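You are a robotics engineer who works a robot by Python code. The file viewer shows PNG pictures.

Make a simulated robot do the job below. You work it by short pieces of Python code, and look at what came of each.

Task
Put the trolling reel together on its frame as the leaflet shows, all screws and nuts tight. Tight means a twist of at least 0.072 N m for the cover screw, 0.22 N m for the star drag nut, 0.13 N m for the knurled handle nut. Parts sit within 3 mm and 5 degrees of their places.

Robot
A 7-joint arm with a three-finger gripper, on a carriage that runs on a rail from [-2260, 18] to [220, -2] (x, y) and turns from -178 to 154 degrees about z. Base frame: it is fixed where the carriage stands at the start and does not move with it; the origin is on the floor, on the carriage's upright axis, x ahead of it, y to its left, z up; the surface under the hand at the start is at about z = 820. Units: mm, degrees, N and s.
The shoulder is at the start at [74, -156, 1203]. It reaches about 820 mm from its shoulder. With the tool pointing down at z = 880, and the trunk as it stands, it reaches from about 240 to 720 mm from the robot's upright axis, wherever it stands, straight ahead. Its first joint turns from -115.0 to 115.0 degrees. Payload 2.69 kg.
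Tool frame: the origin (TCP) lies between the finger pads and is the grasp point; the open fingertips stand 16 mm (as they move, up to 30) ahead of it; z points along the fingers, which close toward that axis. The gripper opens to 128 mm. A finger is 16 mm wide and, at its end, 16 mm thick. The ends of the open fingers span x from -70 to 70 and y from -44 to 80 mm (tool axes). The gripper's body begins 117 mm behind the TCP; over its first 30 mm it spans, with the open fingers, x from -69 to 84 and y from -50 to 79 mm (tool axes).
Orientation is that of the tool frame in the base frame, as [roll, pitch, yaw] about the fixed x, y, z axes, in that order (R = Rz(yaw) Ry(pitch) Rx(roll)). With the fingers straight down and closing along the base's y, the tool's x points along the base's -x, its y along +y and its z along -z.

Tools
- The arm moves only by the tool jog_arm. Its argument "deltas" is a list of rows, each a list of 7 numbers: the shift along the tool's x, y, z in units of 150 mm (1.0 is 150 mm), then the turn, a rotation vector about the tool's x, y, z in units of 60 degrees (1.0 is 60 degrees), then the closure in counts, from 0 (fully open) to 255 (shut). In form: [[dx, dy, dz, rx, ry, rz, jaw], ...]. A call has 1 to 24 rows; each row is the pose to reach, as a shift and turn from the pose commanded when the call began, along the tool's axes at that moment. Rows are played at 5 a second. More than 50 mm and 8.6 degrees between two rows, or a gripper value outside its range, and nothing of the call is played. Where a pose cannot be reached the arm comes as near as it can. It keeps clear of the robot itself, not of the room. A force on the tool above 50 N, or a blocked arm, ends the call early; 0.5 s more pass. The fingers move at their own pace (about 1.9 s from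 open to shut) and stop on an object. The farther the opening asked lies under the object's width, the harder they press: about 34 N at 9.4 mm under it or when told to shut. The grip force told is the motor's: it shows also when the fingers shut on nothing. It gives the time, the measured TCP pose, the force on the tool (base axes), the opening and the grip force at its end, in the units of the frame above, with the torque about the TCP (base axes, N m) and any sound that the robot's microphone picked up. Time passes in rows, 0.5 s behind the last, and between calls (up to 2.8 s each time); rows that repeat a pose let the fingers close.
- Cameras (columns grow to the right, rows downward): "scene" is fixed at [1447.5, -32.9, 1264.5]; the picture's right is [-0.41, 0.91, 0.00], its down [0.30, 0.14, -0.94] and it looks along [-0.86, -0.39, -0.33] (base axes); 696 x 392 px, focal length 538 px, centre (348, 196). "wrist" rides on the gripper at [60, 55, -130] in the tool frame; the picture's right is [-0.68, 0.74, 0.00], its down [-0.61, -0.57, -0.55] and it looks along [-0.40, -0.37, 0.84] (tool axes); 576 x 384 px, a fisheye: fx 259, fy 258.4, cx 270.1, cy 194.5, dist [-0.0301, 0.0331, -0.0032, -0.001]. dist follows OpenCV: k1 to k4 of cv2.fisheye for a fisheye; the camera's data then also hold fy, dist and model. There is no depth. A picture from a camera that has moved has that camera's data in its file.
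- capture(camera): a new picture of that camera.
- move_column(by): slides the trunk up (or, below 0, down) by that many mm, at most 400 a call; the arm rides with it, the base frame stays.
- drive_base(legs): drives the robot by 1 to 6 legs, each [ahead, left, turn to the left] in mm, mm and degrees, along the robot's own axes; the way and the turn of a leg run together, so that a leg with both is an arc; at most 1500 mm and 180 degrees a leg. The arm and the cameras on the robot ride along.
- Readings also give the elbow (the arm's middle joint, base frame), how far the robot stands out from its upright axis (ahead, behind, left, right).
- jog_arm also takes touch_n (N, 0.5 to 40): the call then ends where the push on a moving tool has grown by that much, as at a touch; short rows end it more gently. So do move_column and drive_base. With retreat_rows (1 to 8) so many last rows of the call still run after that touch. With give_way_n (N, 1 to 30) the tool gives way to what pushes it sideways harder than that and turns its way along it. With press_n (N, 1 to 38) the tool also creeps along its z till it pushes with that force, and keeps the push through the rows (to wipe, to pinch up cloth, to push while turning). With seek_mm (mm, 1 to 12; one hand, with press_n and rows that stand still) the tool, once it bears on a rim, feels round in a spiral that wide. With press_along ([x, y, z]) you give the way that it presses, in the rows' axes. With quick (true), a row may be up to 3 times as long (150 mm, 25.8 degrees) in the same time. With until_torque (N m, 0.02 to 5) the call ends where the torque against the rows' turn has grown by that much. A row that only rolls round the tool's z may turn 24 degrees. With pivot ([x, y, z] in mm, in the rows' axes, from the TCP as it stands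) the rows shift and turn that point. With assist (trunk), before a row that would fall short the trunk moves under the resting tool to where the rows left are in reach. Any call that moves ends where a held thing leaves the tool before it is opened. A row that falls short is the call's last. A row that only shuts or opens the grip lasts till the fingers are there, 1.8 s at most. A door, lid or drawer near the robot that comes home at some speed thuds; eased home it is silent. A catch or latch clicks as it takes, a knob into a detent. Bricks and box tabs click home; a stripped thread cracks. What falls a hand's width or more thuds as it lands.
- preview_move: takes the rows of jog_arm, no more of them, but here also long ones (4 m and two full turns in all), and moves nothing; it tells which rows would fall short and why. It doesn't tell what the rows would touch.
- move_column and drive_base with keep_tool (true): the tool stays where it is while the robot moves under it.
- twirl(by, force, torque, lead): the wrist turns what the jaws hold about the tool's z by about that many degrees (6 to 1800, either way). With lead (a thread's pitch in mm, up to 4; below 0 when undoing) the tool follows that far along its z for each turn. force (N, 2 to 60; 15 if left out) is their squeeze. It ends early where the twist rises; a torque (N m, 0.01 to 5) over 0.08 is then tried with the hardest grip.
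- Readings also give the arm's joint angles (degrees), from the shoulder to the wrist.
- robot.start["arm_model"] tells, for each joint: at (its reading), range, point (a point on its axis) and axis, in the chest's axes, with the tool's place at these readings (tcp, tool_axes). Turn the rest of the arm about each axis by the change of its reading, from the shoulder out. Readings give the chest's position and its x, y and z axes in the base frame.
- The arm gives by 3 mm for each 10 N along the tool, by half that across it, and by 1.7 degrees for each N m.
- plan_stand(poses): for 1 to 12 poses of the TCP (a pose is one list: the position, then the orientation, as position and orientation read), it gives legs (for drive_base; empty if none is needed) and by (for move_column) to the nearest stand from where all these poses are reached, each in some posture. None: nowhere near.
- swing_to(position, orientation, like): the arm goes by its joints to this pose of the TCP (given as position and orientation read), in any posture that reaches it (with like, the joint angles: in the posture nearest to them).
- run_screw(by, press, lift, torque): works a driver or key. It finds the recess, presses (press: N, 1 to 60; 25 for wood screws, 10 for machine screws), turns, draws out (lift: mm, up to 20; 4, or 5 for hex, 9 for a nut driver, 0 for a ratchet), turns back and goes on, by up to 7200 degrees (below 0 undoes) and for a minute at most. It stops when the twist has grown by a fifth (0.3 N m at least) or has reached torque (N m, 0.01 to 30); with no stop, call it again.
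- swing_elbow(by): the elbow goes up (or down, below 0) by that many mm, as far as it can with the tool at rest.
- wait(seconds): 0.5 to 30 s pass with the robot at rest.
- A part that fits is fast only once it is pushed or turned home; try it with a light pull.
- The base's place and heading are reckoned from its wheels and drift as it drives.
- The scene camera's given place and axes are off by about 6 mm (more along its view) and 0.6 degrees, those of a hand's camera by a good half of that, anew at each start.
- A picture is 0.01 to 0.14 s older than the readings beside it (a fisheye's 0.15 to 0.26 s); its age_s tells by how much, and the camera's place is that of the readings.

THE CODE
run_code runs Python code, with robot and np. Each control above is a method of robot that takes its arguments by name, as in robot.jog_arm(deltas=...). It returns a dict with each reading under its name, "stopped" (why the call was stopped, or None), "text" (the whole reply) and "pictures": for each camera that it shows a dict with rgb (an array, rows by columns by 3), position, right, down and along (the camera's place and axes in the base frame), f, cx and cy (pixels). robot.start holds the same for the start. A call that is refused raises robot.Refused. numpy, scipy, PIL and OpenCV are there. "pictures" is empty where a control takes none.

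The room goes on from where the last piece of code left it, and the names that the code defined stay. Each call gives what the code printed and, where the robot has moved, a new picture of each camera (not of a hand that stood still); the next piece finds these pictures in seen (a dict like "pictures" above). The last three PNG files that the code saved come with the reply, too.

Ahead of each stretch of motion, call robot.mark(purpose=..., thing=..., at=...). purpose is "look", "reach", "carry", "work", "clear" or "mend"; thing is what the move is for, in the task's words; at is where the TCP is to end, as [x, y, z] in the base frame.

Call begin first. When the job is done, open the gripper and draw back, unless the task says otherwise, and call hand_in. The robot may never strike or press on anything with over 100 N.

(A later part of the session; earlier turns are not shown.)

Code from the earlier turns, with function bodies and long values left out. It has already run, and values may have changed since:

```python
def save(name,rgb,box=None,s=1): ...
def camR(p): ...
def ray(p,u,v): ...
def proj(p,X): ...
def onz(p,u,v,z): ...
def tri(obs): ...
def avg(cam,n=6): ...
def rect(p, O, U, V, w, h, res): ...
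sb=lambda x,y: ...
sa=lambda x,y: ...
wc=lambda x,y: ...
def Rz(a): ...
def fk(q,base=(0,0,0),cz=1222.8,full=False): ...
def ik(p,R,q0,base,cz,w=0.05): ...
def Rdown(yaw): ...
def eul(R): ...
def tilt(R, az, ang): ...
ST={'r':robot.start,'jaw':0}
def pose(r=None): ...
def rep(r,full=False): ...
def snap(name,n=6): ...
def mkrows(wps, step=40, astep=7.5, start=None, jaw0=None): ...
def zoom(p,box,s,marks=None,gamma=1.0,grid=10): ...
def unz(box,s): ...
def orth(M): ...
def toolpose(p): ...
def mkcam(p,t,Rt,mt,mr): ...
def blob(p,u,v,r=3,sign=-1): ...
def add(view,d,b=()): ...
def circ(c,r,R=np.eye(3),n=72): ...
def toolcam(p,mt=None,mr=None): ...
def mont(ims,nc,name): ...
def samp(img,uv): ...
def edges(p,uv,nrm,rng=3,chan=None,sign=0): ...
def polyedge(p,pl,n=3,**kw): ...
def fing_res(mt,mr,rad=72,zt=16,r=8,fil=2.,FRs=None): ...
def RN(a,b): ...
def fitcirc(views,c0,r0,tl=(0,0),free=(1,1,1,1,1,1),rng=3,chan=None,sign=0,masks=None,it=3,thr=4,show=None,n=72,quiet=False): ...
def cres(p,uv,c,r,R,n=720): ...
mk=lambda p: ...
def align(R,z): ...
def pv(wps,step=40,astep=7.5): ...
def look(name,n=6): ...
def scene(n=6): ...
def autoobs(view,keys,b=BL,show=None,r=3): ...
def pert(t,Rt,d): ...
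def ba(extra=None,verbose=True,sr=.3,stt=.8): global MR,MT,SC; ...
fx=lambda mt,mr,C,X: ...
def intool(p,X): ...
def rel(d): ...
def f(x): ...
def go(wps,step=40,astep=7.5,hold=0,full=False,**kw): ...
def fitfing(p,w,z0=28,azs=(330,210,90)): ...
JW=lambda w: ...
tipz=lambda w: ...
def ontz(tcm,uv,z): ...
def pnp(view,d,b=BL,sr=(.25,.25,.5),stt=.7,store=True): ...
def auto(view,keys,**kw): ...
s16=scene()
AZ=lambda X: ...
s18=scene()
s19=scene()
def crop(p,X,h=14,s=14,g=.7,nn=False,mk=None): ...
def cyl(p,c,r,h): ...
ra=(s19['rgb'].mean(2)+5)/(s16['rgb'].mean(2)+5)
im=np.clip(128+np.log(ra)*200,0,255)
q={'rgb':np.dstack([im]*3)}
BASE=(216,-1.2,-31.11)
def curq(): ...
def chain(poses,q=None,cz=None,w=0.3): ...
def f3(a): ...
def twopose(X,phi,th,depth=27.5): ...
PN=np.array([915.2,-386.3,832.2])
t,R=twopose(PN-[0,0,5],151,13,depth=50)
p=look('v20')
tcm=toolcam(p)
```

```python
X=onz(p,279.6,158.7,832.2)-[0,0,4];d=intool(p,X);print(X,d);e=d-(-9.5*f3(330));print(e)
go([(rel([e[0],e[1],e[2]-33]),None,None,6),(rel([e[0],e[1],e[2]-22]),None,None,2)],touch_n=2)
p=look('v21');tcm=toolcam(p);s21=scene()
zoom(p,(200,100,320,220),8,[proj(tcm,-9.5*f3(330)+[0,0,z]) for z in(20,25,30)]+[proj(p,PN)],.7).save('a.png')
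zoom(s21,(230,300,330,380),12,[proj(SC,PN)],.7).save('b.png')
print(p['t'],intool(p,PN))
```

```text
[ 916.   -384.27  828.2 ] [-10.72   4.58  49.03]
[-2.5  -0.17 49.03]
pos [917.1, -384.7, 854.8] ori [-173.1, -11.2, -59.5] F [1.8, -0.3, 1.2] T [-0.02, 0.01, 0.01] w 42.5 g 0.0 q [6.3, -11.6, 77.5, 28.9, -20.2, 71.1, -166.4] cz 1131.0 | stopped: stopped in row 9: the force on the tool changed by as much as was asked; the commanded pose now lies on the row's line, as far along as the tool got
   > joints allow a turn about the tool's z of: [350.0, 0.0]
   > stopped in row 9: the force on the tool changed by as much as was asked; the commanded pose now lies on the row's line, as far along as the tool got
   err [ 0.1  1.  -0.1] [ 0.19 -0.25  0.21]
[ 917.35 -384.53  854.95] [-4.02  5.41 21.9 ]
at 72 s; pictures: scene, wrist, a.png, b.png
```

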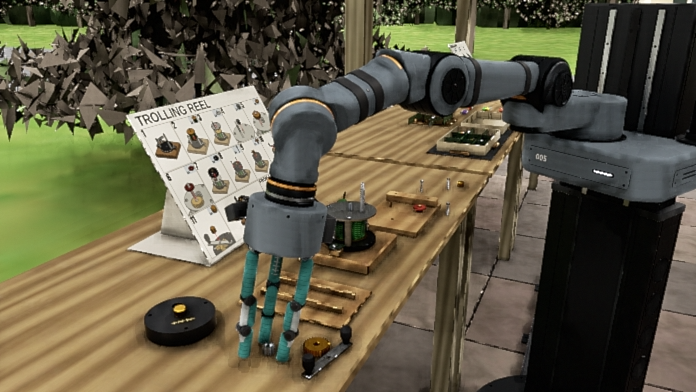

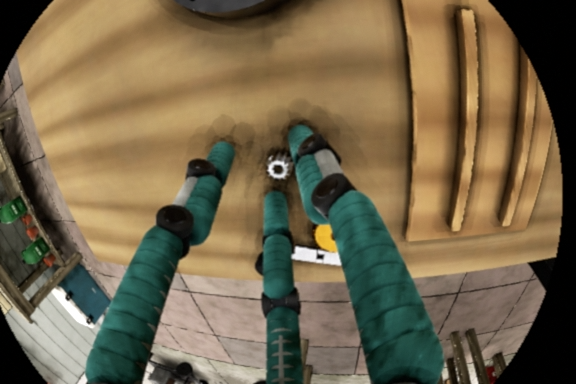

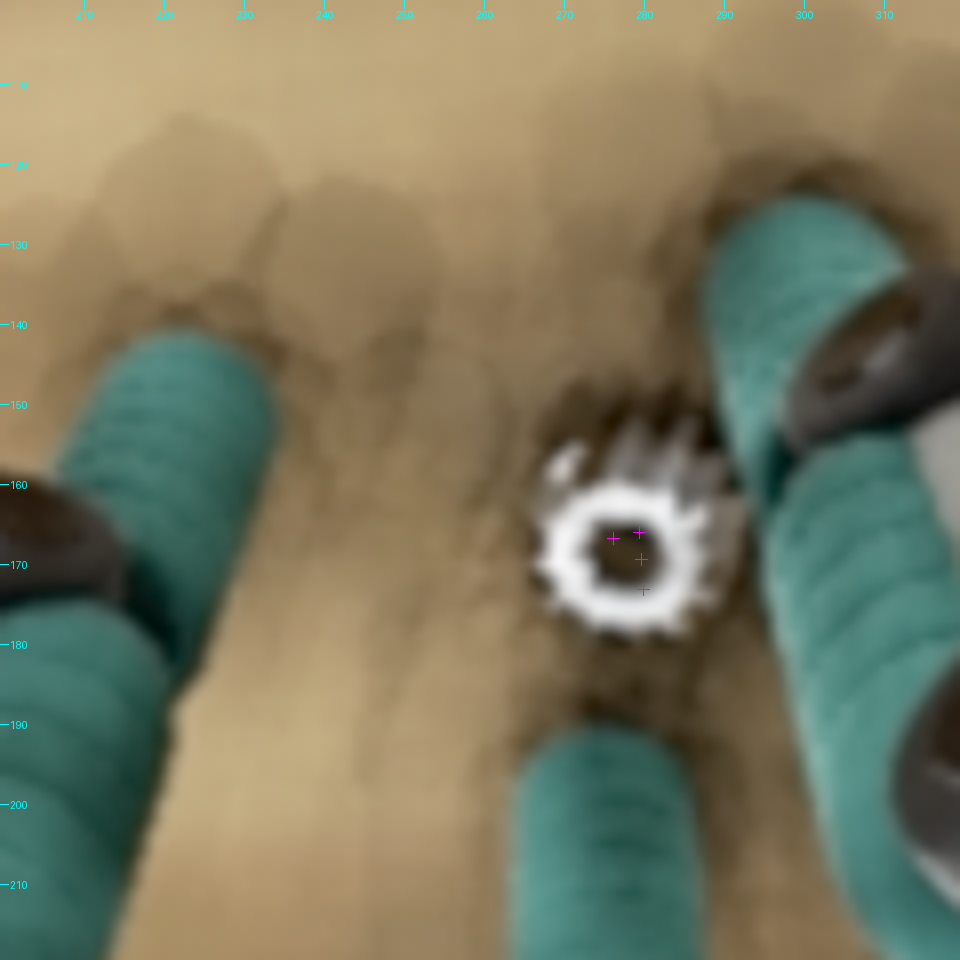

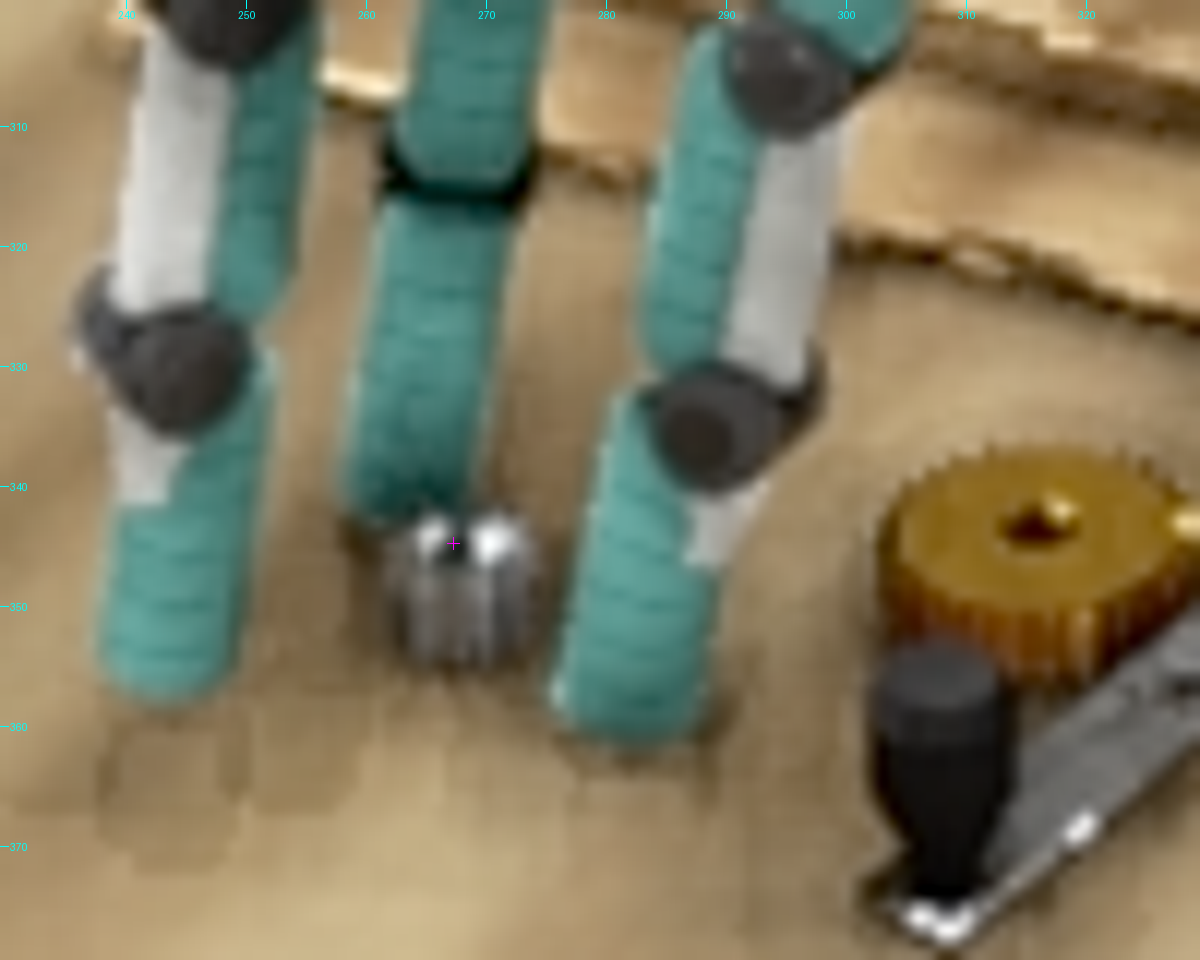

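```python
X=onz(p,277.9,168.7,832.4)-[0,0,3.5];d=intool(p,X);print(X,d);e=d-(-9.5*f3(330));print(e, e@f3(330), e@f3(60))
R=ST['cmd'][1];sh=R@np.array([e[0],e[1],0]);sh[2]=0
t=ST['cmd'][0]+sh
go([(t+[0,0,.3],None,JW(35)),(t+[0,0,-.2],None,JW(28)),(t+[0,0,-.6],None,JW(23)),(t+[0,0,-.8],None,JW(17))],hold=2)
p=look('v22');tcm=toolcam(p);s22=scene()
zoom(p,(200,100,320,220),8,[proj(tcm,-9.5*f3(330)+[0,0,z]) for z in(20,25,30)],.7).save('a.png')
zoom(s22,(230,300,330,380),12,[proj(SC,PN)],.7).save('b.png')
```

```text
[ 914.28 -384.99  828.9 ] [-6.24  5.89 24.79]
[ 1.99  1.14 24.79] 1.1534089708577138 1.9821237679694117
pos [917.8, -387.1, 853.5] ori [-173.1, -11.2, -59.5] F [-0.1, -0.2, -0.3] T [0.02, 0.01, -0.01] w 22.1 g 10.0 q [4.6, -9.2, 78.7, 26.2, -20.6, 72.9, -167.9] cz 1131.0 | stopped: None
   > mean force: [-0.02, 0.56, -0.4]
   > joints allow a turn about the tool's z of: [350.0, 0.0]
   err [ 0.8  0.9 -0.6] [ 0.19 -0.25  0.21]
at 74 s; pictures: scene, wrist, a.png, b.png
```

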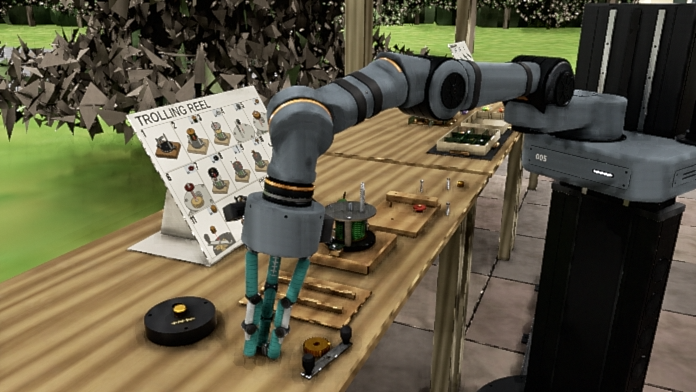

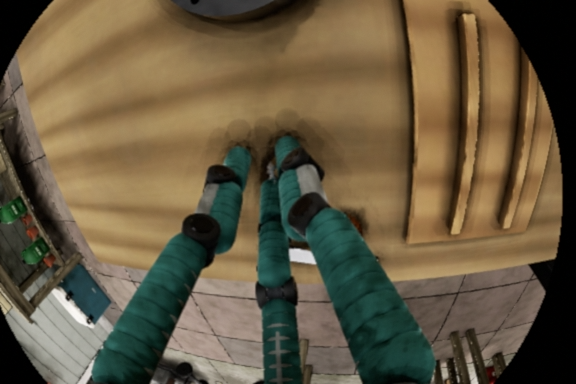

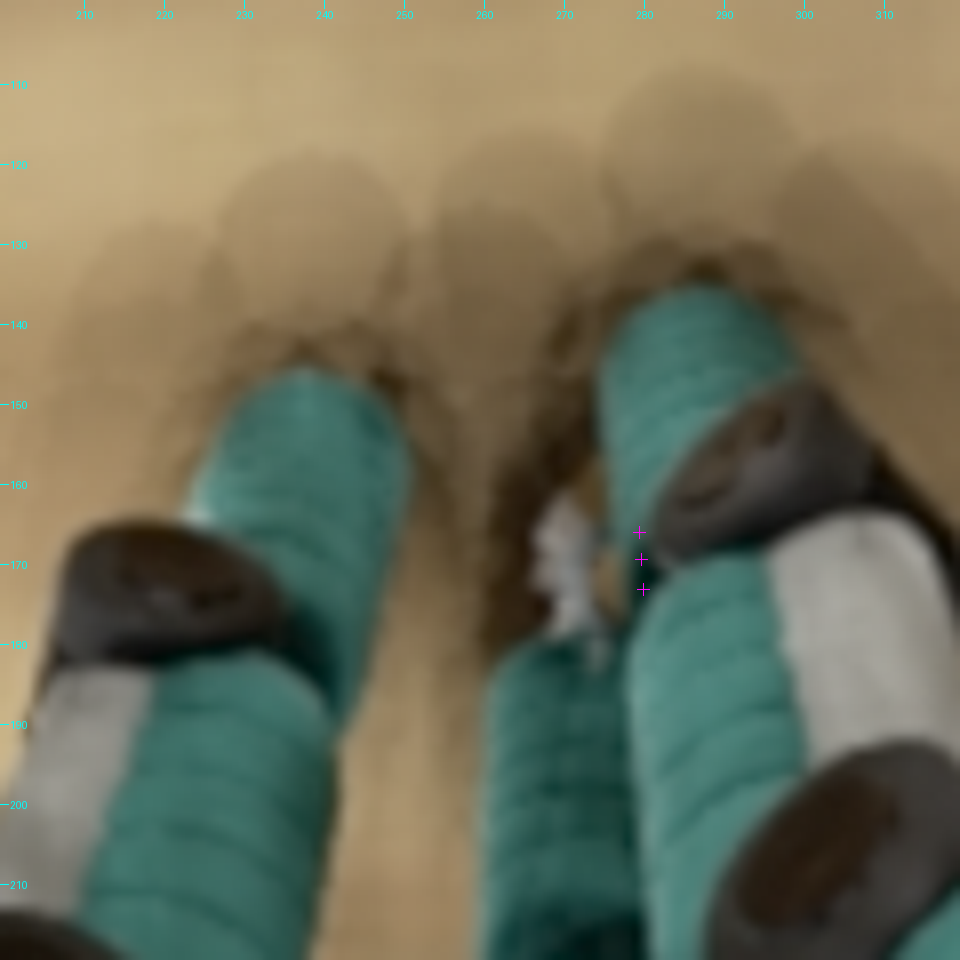

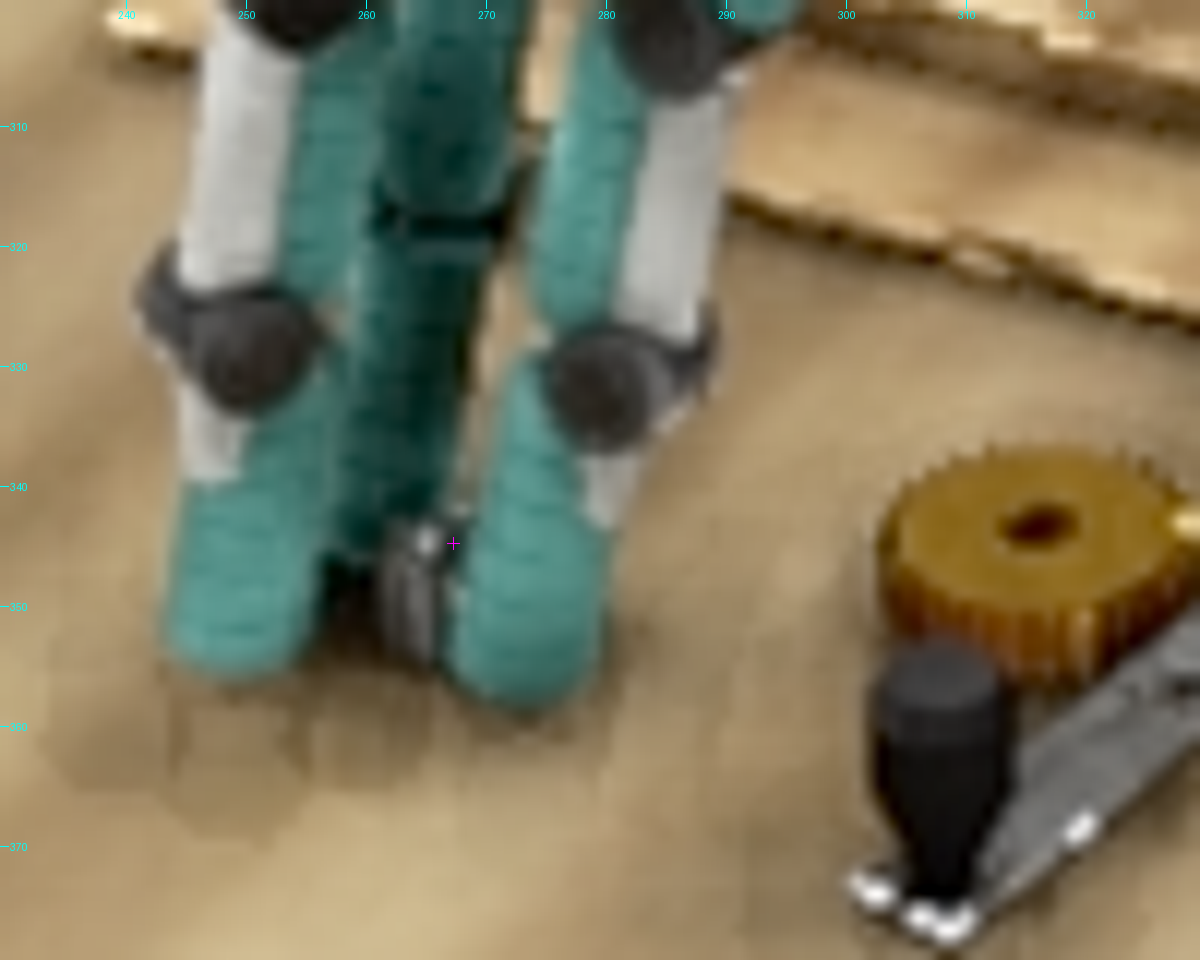

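```python
PHI=50
W=[twopose([912,-385,865],151,13),twopose([790,-345,935],122,15),twopose([610,-300,935],78,35),twopose([445,-332,890],PHI,65),twopose([420,-350,862],PHI,77)]
wp=[w+(None,) for w in W]
rows=mkrows(wp,45,8.4,start=ST['cmd']);print(len(rows))
pv(wp+[twopose([420,-350,840],PHI,77)+(None,)],60,12)
for o in chain(W): print(o[0].round(0),round(o[1],2),'elbow',o[2][3].round(0),'wrist',o[2][5].round(0))
```

```text
18
every row is in reach
[   6.  -10.   73.   29.  -22.   76. -169.] 0.06 elbow [ 649. -252. 1182.] wrist [ 860. -356. 1167.]
[  10.  -19.   34.   93.  -26.   48. -117.] 0.02 elbow [ 562. -208. 1349.] wrist [ 753. -285. 1235.]
[ 18. -52.  22. 131. -63.  57. -21.] 0.01 elbow [ 509. -143. 1385.] wrist [ 645. -135. 1192.]
[ 23. -62.  56. 131. -64.  71.  16.] 0.0 elbow [ 615. -123. 1264.] wrist [ 621. -122. 1029.]
[ 22. -61.  75. 122. -67.  76.  21.] 0.0 elbow [ 645. -117. 1174.] wrist [ 611. -122.  940.]
at 74 s; pictures: scene, wrist
```

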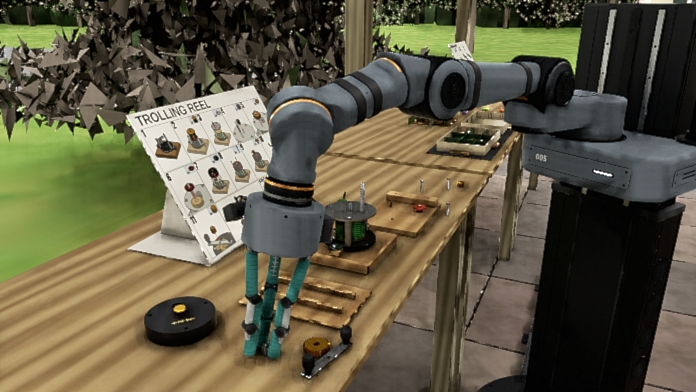

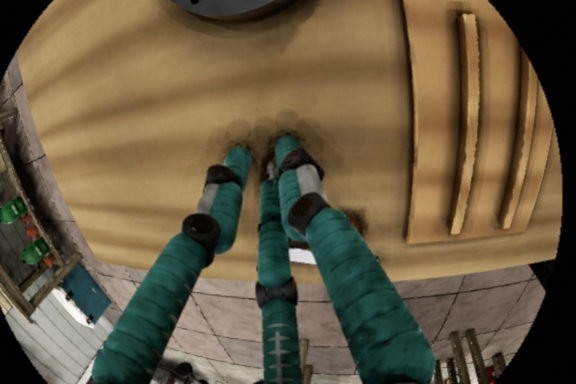

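```python
robot.mark(purpose='mend',thing='pinion',at=[440,-330,850])
go([twopose([905,-382,858],151,13)+(None,)],step=12)
s23=scene();p=look('v23')
uv=proj(SC,[905,-382,858]);zoom(s23,(int(uv[0])-35,int(uv[1])-35,int(uv[0])+35,int(uv[1])+25),14,None,.7).save('b.png')
```

```text
pos [907.8, -383.4, 886.6] ori [-173.1, -11.3, -59.5] F [-0.1, 0.1, -0.8] T [0.0, -0.02, 0.03] w 22.1 g 10.1 q [10.5, -16.8, 70.1, 37.2, -20.1, 70.0, -164.9] cz 1131.0 | stopped: None
   > joints allow a turn about the tool's z of: [350.0, 0.0]
   err [ 0.1  0.1 -0.3] [ 0.1  -0.3   0.21]
at 75 s; pictures: scene, wrist, b.png
```

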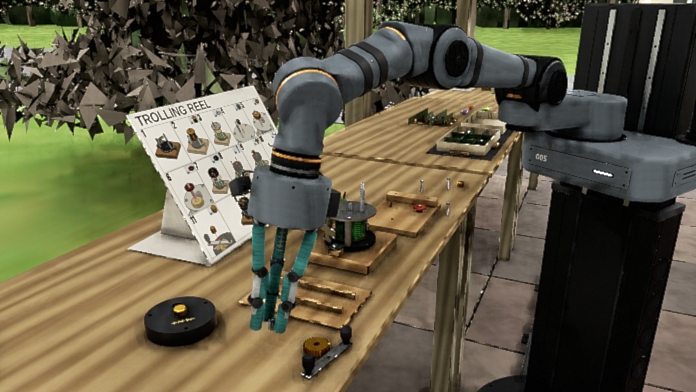

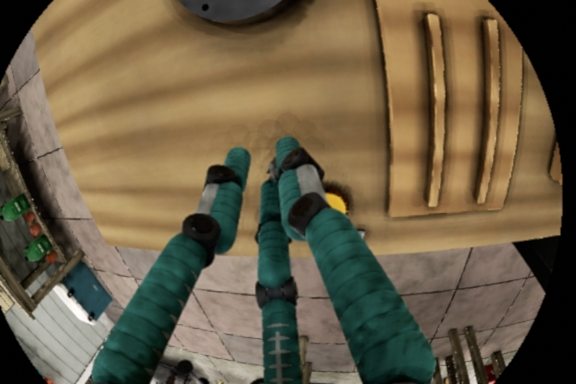

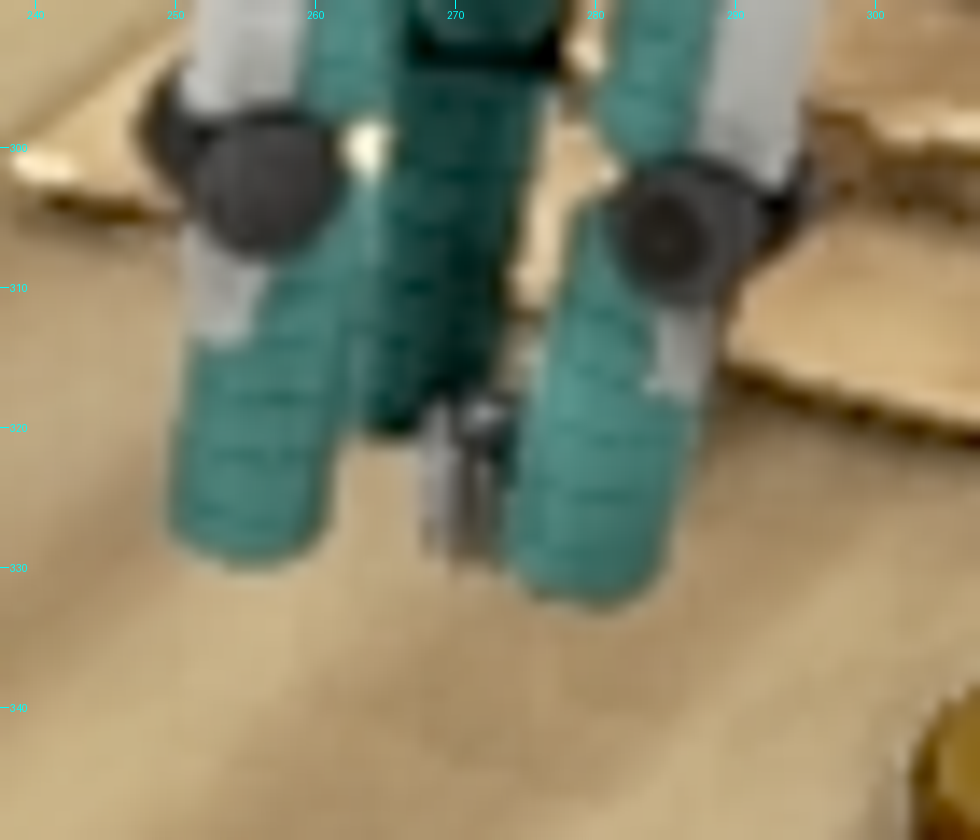

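```python
PHI=58;TH=82
W=[twopose([790,-350,930],125,15),twopose([610,-318,932],82,36),twopose([450,-332,890],PHI,68),twopose([420,-347,862],PHI,TH)]
wp=[w+(None,) for w in W]
pv(wp+[twopose([420,-347,840],PHI,TH)+(None,)],60,12)
go(wp,step=36,astep=7.2)
s24=scene();p=look('v24')
uv=proj(SC,[420,-347,850]);zoom(s24,(int(uv[0])-35,int(uv[1])-35,int(uv[0])+45,int(uv[1])+30),13,None,.7).save('b.png')
zoom(p,(200,100,320,220),8,None,.7).save('a.png')
```

```text
every row is in reach
pos [431.2, -326.9, 873.4] ori [-105.7, -59.3, 161.5] F [-1.3, -0.5, -0.7] T [-0.01, -0.02, 0.03] w 22.1 g 9.7 q [36.2, -86.2, 79.6, 114.4, -65.8, 84.7, 14.6] cz 1131.0 | stopped: None
   > joints allow a turn about the tool's z of: [200.0, -210.0]
   err [-2.5 -1.9 -1.8] [ 0.08  0.24 -0.05]
at 79 s; pictures: scene, wrist, b.png, a.png
```

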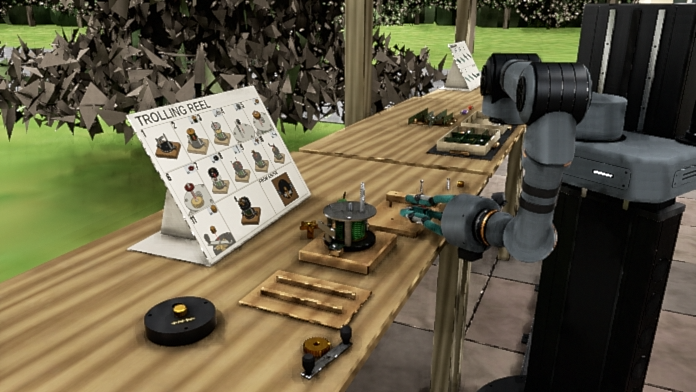

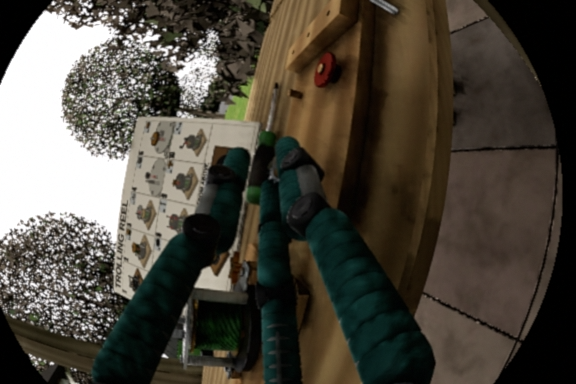

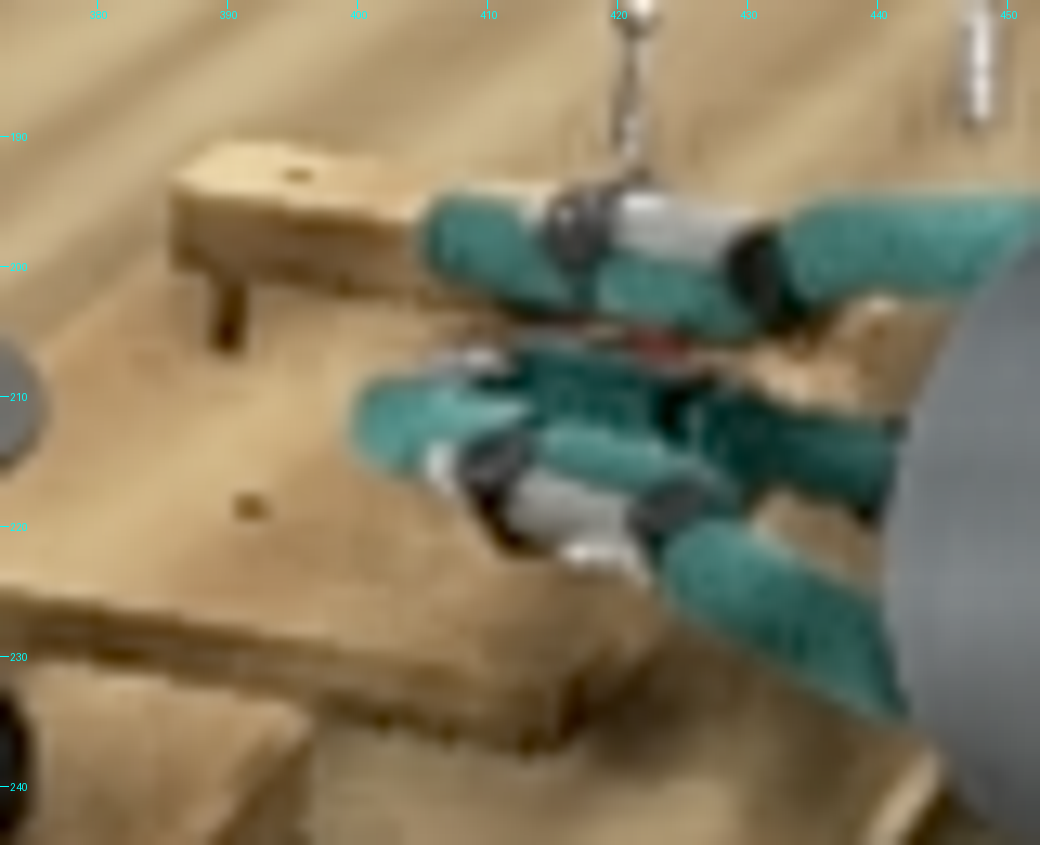

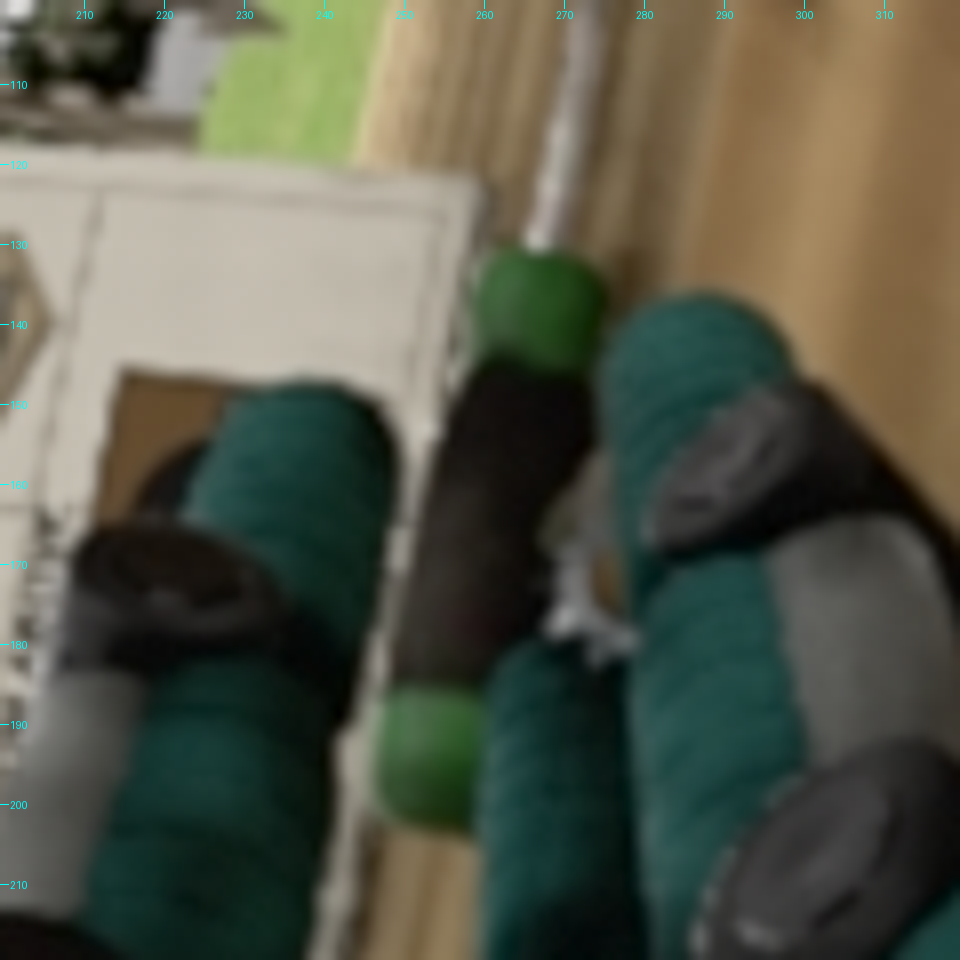

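```python
t=ST['cmd'][0]
go([(t-[0,0,12],None,None,6),(t-[0,0,26],None,None,1.5)],touch_n=2)
s25=scene();p=look('v25')
print(p['t']+p['Rtool']@(-9.5*f3(330)+[0,0,27.5]))
uv=proj(SC,[420,-347,850]);zoom(s25,(int(uv[0])-35,int(uv[1])-35,int(uv[0])+45,int(uv[1])+30),13,None,.7).save('b.png')
zoom(p,(200,100,320,220),8,None,.6).save('a.png')
```

```text
pos [434.6, -326.8, 856.0] ori [-106.3, -59.1, 162.1] F [0.2, 0.3, 0.4] T [-0.02, 0.01, 0.01] w 22.1 g 10.3 q [35.4, -85.3, 82.9, 111.3, -65.9, 84.1, 15.0] cz 1130.9 | stopped: stopped in row 9: the force on the tool changed by as much as was asked; the commanded pose now lies on the row's line, as far along as the tool got
   > joints allow a turn about the tool's z of: [200.0, -210.0]
   > stopped in row 9: the force on the tool changed by as much as was asked; the commanded pose now lies on the row's line, as far along as the tool got
   err [ 0.9 -1.8  0. ] [ 0.31 -0.05  0.03]
[ 421.55 -348.5   843.15]
at 82 s; pictures: scene, wrist, b.png, a.png
```

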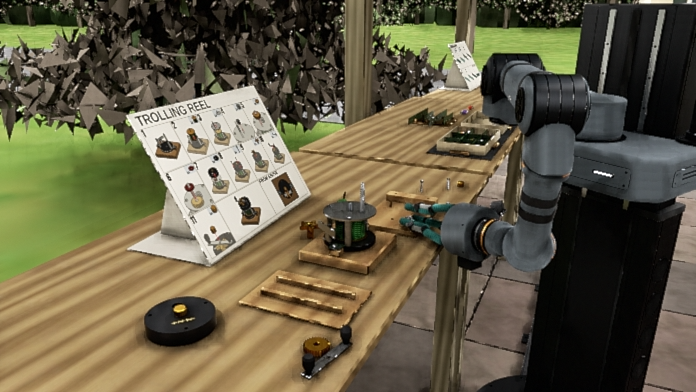

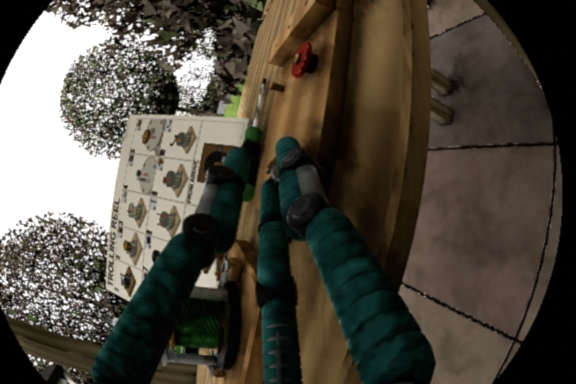

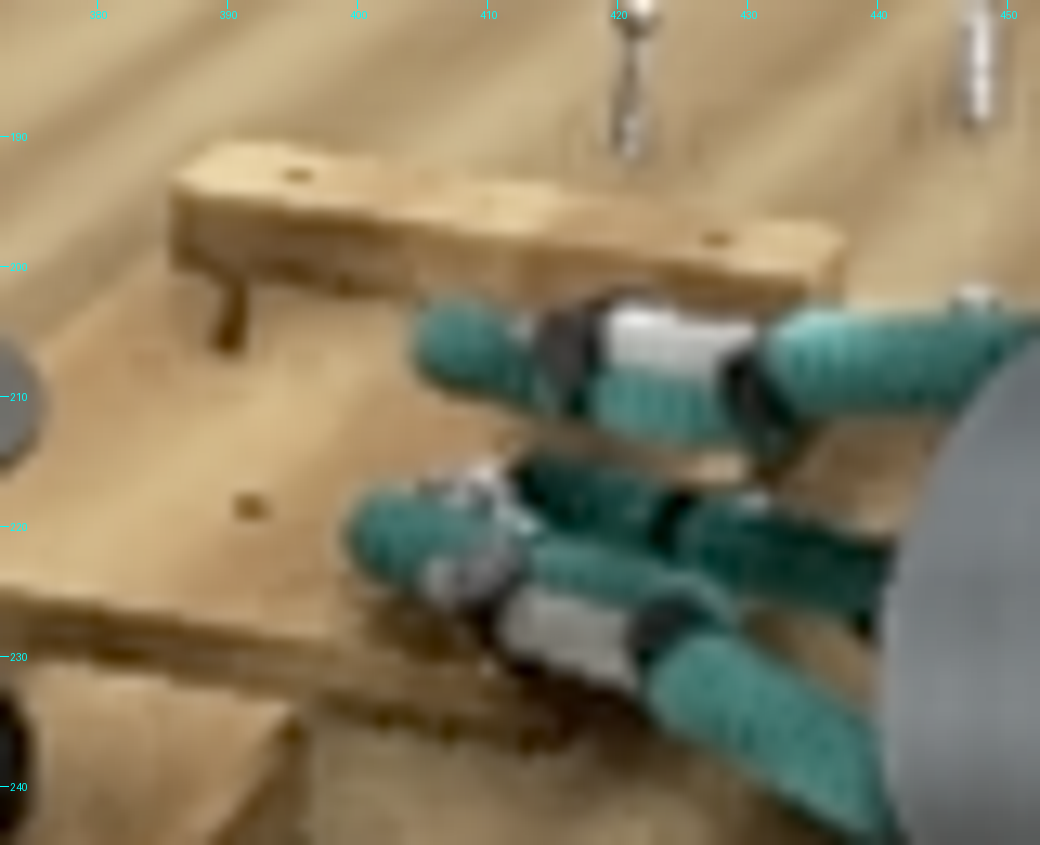

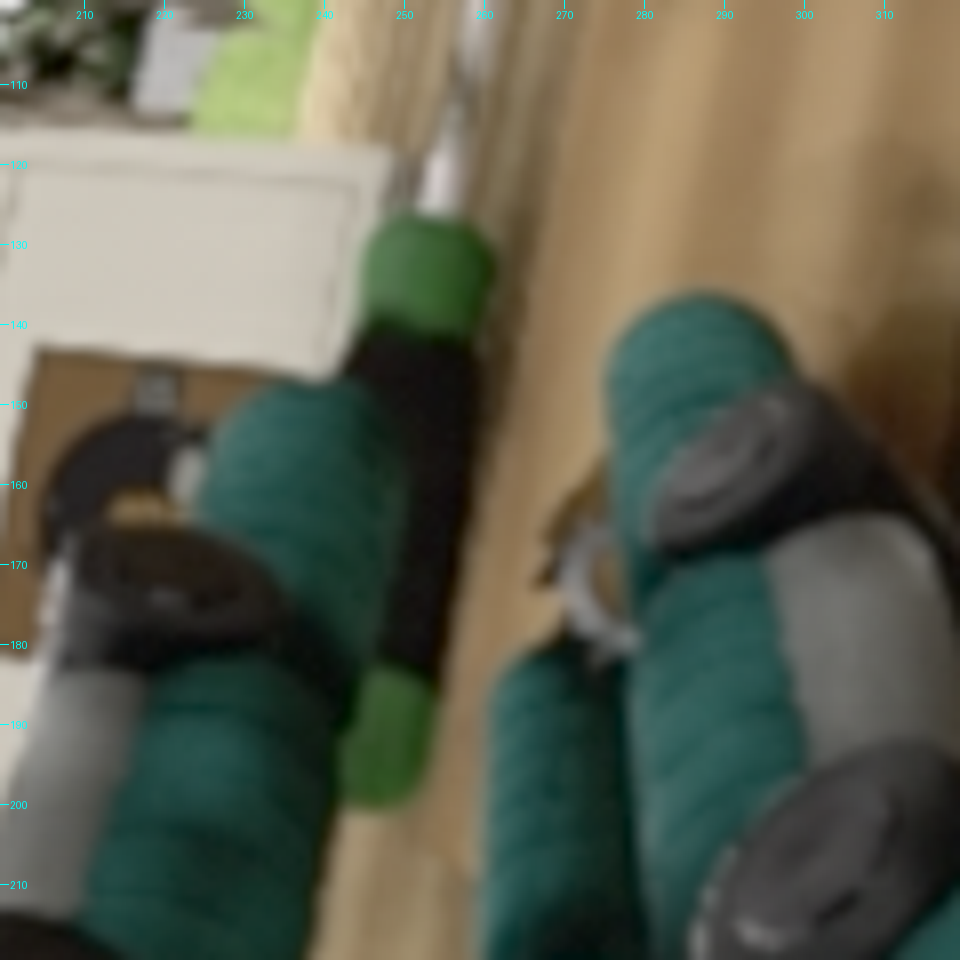

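```python
t,R=ST['cmd']
go([(t+[0,0,.5],None,JW(24.5)),(t+[0,0,1.5],None,JW(28)),(t+[0,0,3.5],None,JW(36)),(t+[0,0,6],None,JW(40))],hold=0)
s26=scene();p=look('v26')
uv=proj(SC,[420,-347,850]);zoom(s26,(int(uv[0])-35,int(uv[1])-35,int(uv[0])+45,int(uv[1])+30),13,None,.7).save('b.png')
zoom(p,(220,120,320,220),10,None,.6).save('a.png')
```

```text
pos [433.9, -328.2, 861.8] ori [-105.9, -59.0, 162.0] F [-0.2, 0.0, -0.1] T [0.02, 0.0, -0.04] w 40.8 g 0.0 q [35.6, -85.4, 81.9, 112.3, -66.1, 84.3, 15.2] cz 1130.9 | stopped: None
   > joints allow a turn about the tool's z of: [200.0, -210.0]
   err [ 0.2 -3.2 -0.2] [ 0.08 -0.08  0.28]
at 83 s; pictures: scene, wrist, b.png, a.png
```

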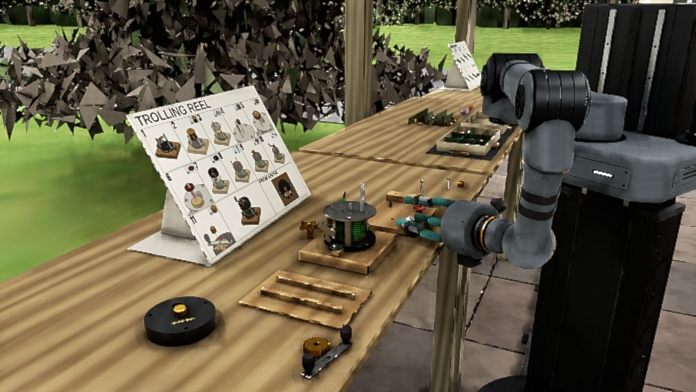

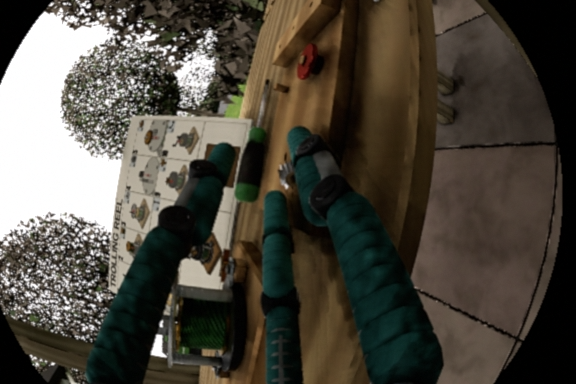

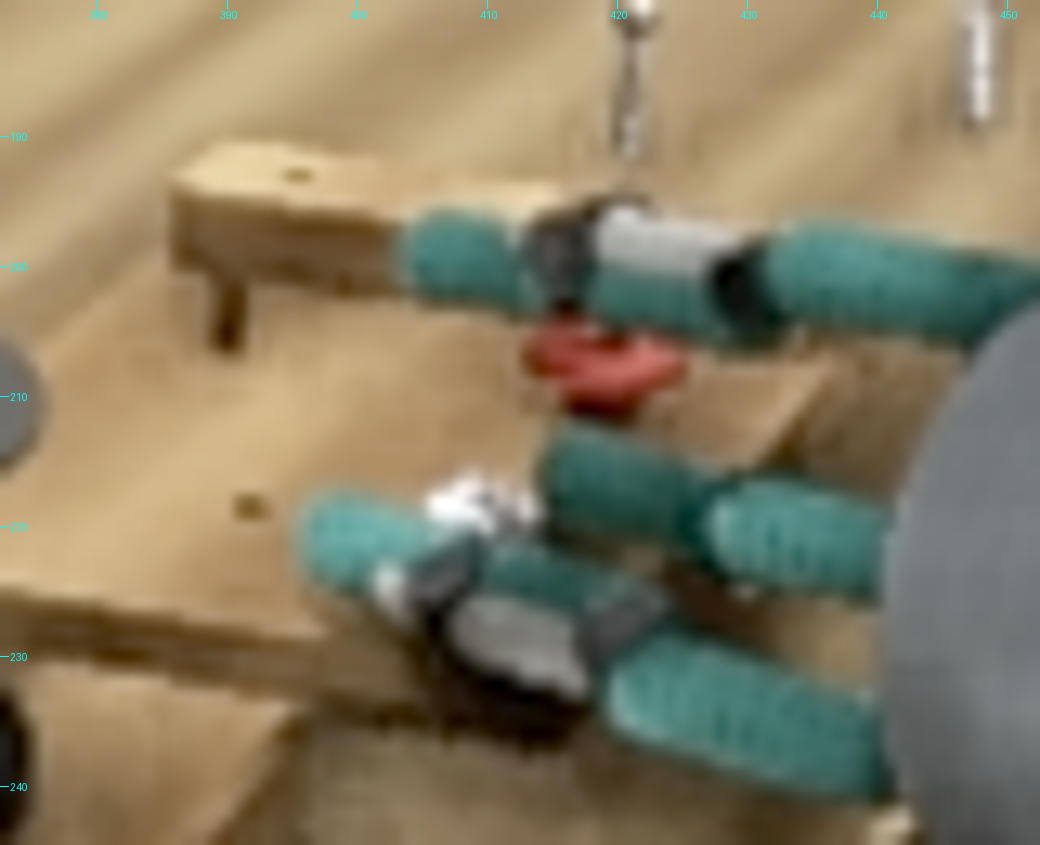

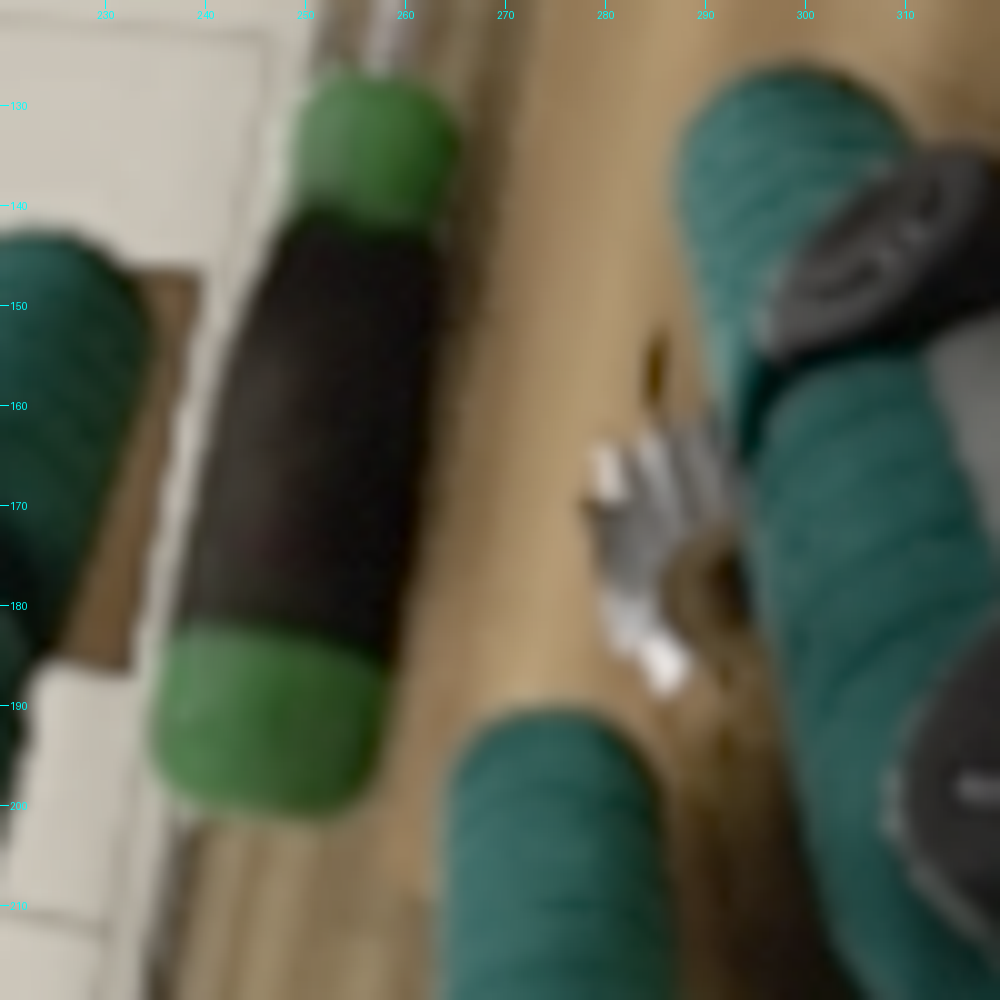

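```python
XP=np.array([423,-345,839.3])
W=[twopose(XP+[0,0,16],PHI,68),twopose(XP+[0,0,20],PHI,45),twopose(XP+[0,0,20],PHI,22),twopose(XP+[0,0,20],PHI,0)]
wp=[w+(None,) for w in W]
pv(wp+[twopose(XP,PHI,0,24.3)+(None,)])
go(wp,astep=7.8,hold=1)
s27=scene();p=look('v27')
uv=proj(SC,[420,-347,850]);zoom(s27,(int(uv[0])-35,int(uv[1])-35,int(uv[0])+45,int(uv[1])+30),13,None,.7).save('b.png')
zoom(p,(240,120,320,200),13,[proj(p,XP)],.7).save('a.png')
autoobs('v27',['trayhole','wpeg','peg','star','drvhole','trayc','stMM','lBR'],show='c.png')
```

```text
every row is in reach
pos [418.1, -353.7, 886.8] ori [-180.0, 0.1, -152.0] F [-0.3, 0.0, -0.3] T [0.0, -0.03, -0.04] w 40.8 g 0.0 q [75.3, -65.3, 24.2, 136.3, -5.8, 22.5, -74.7] cz 1127.3 | stopped: None
   > joints allow a turn about the tool's z of: [250.0, -90.0]
   err [ 0.1 -0.6  0. ] [ 0.05 -0.09 -0.  ]
at 86 s; pictures: scene, wrist, b.png, a.png, c.png
```

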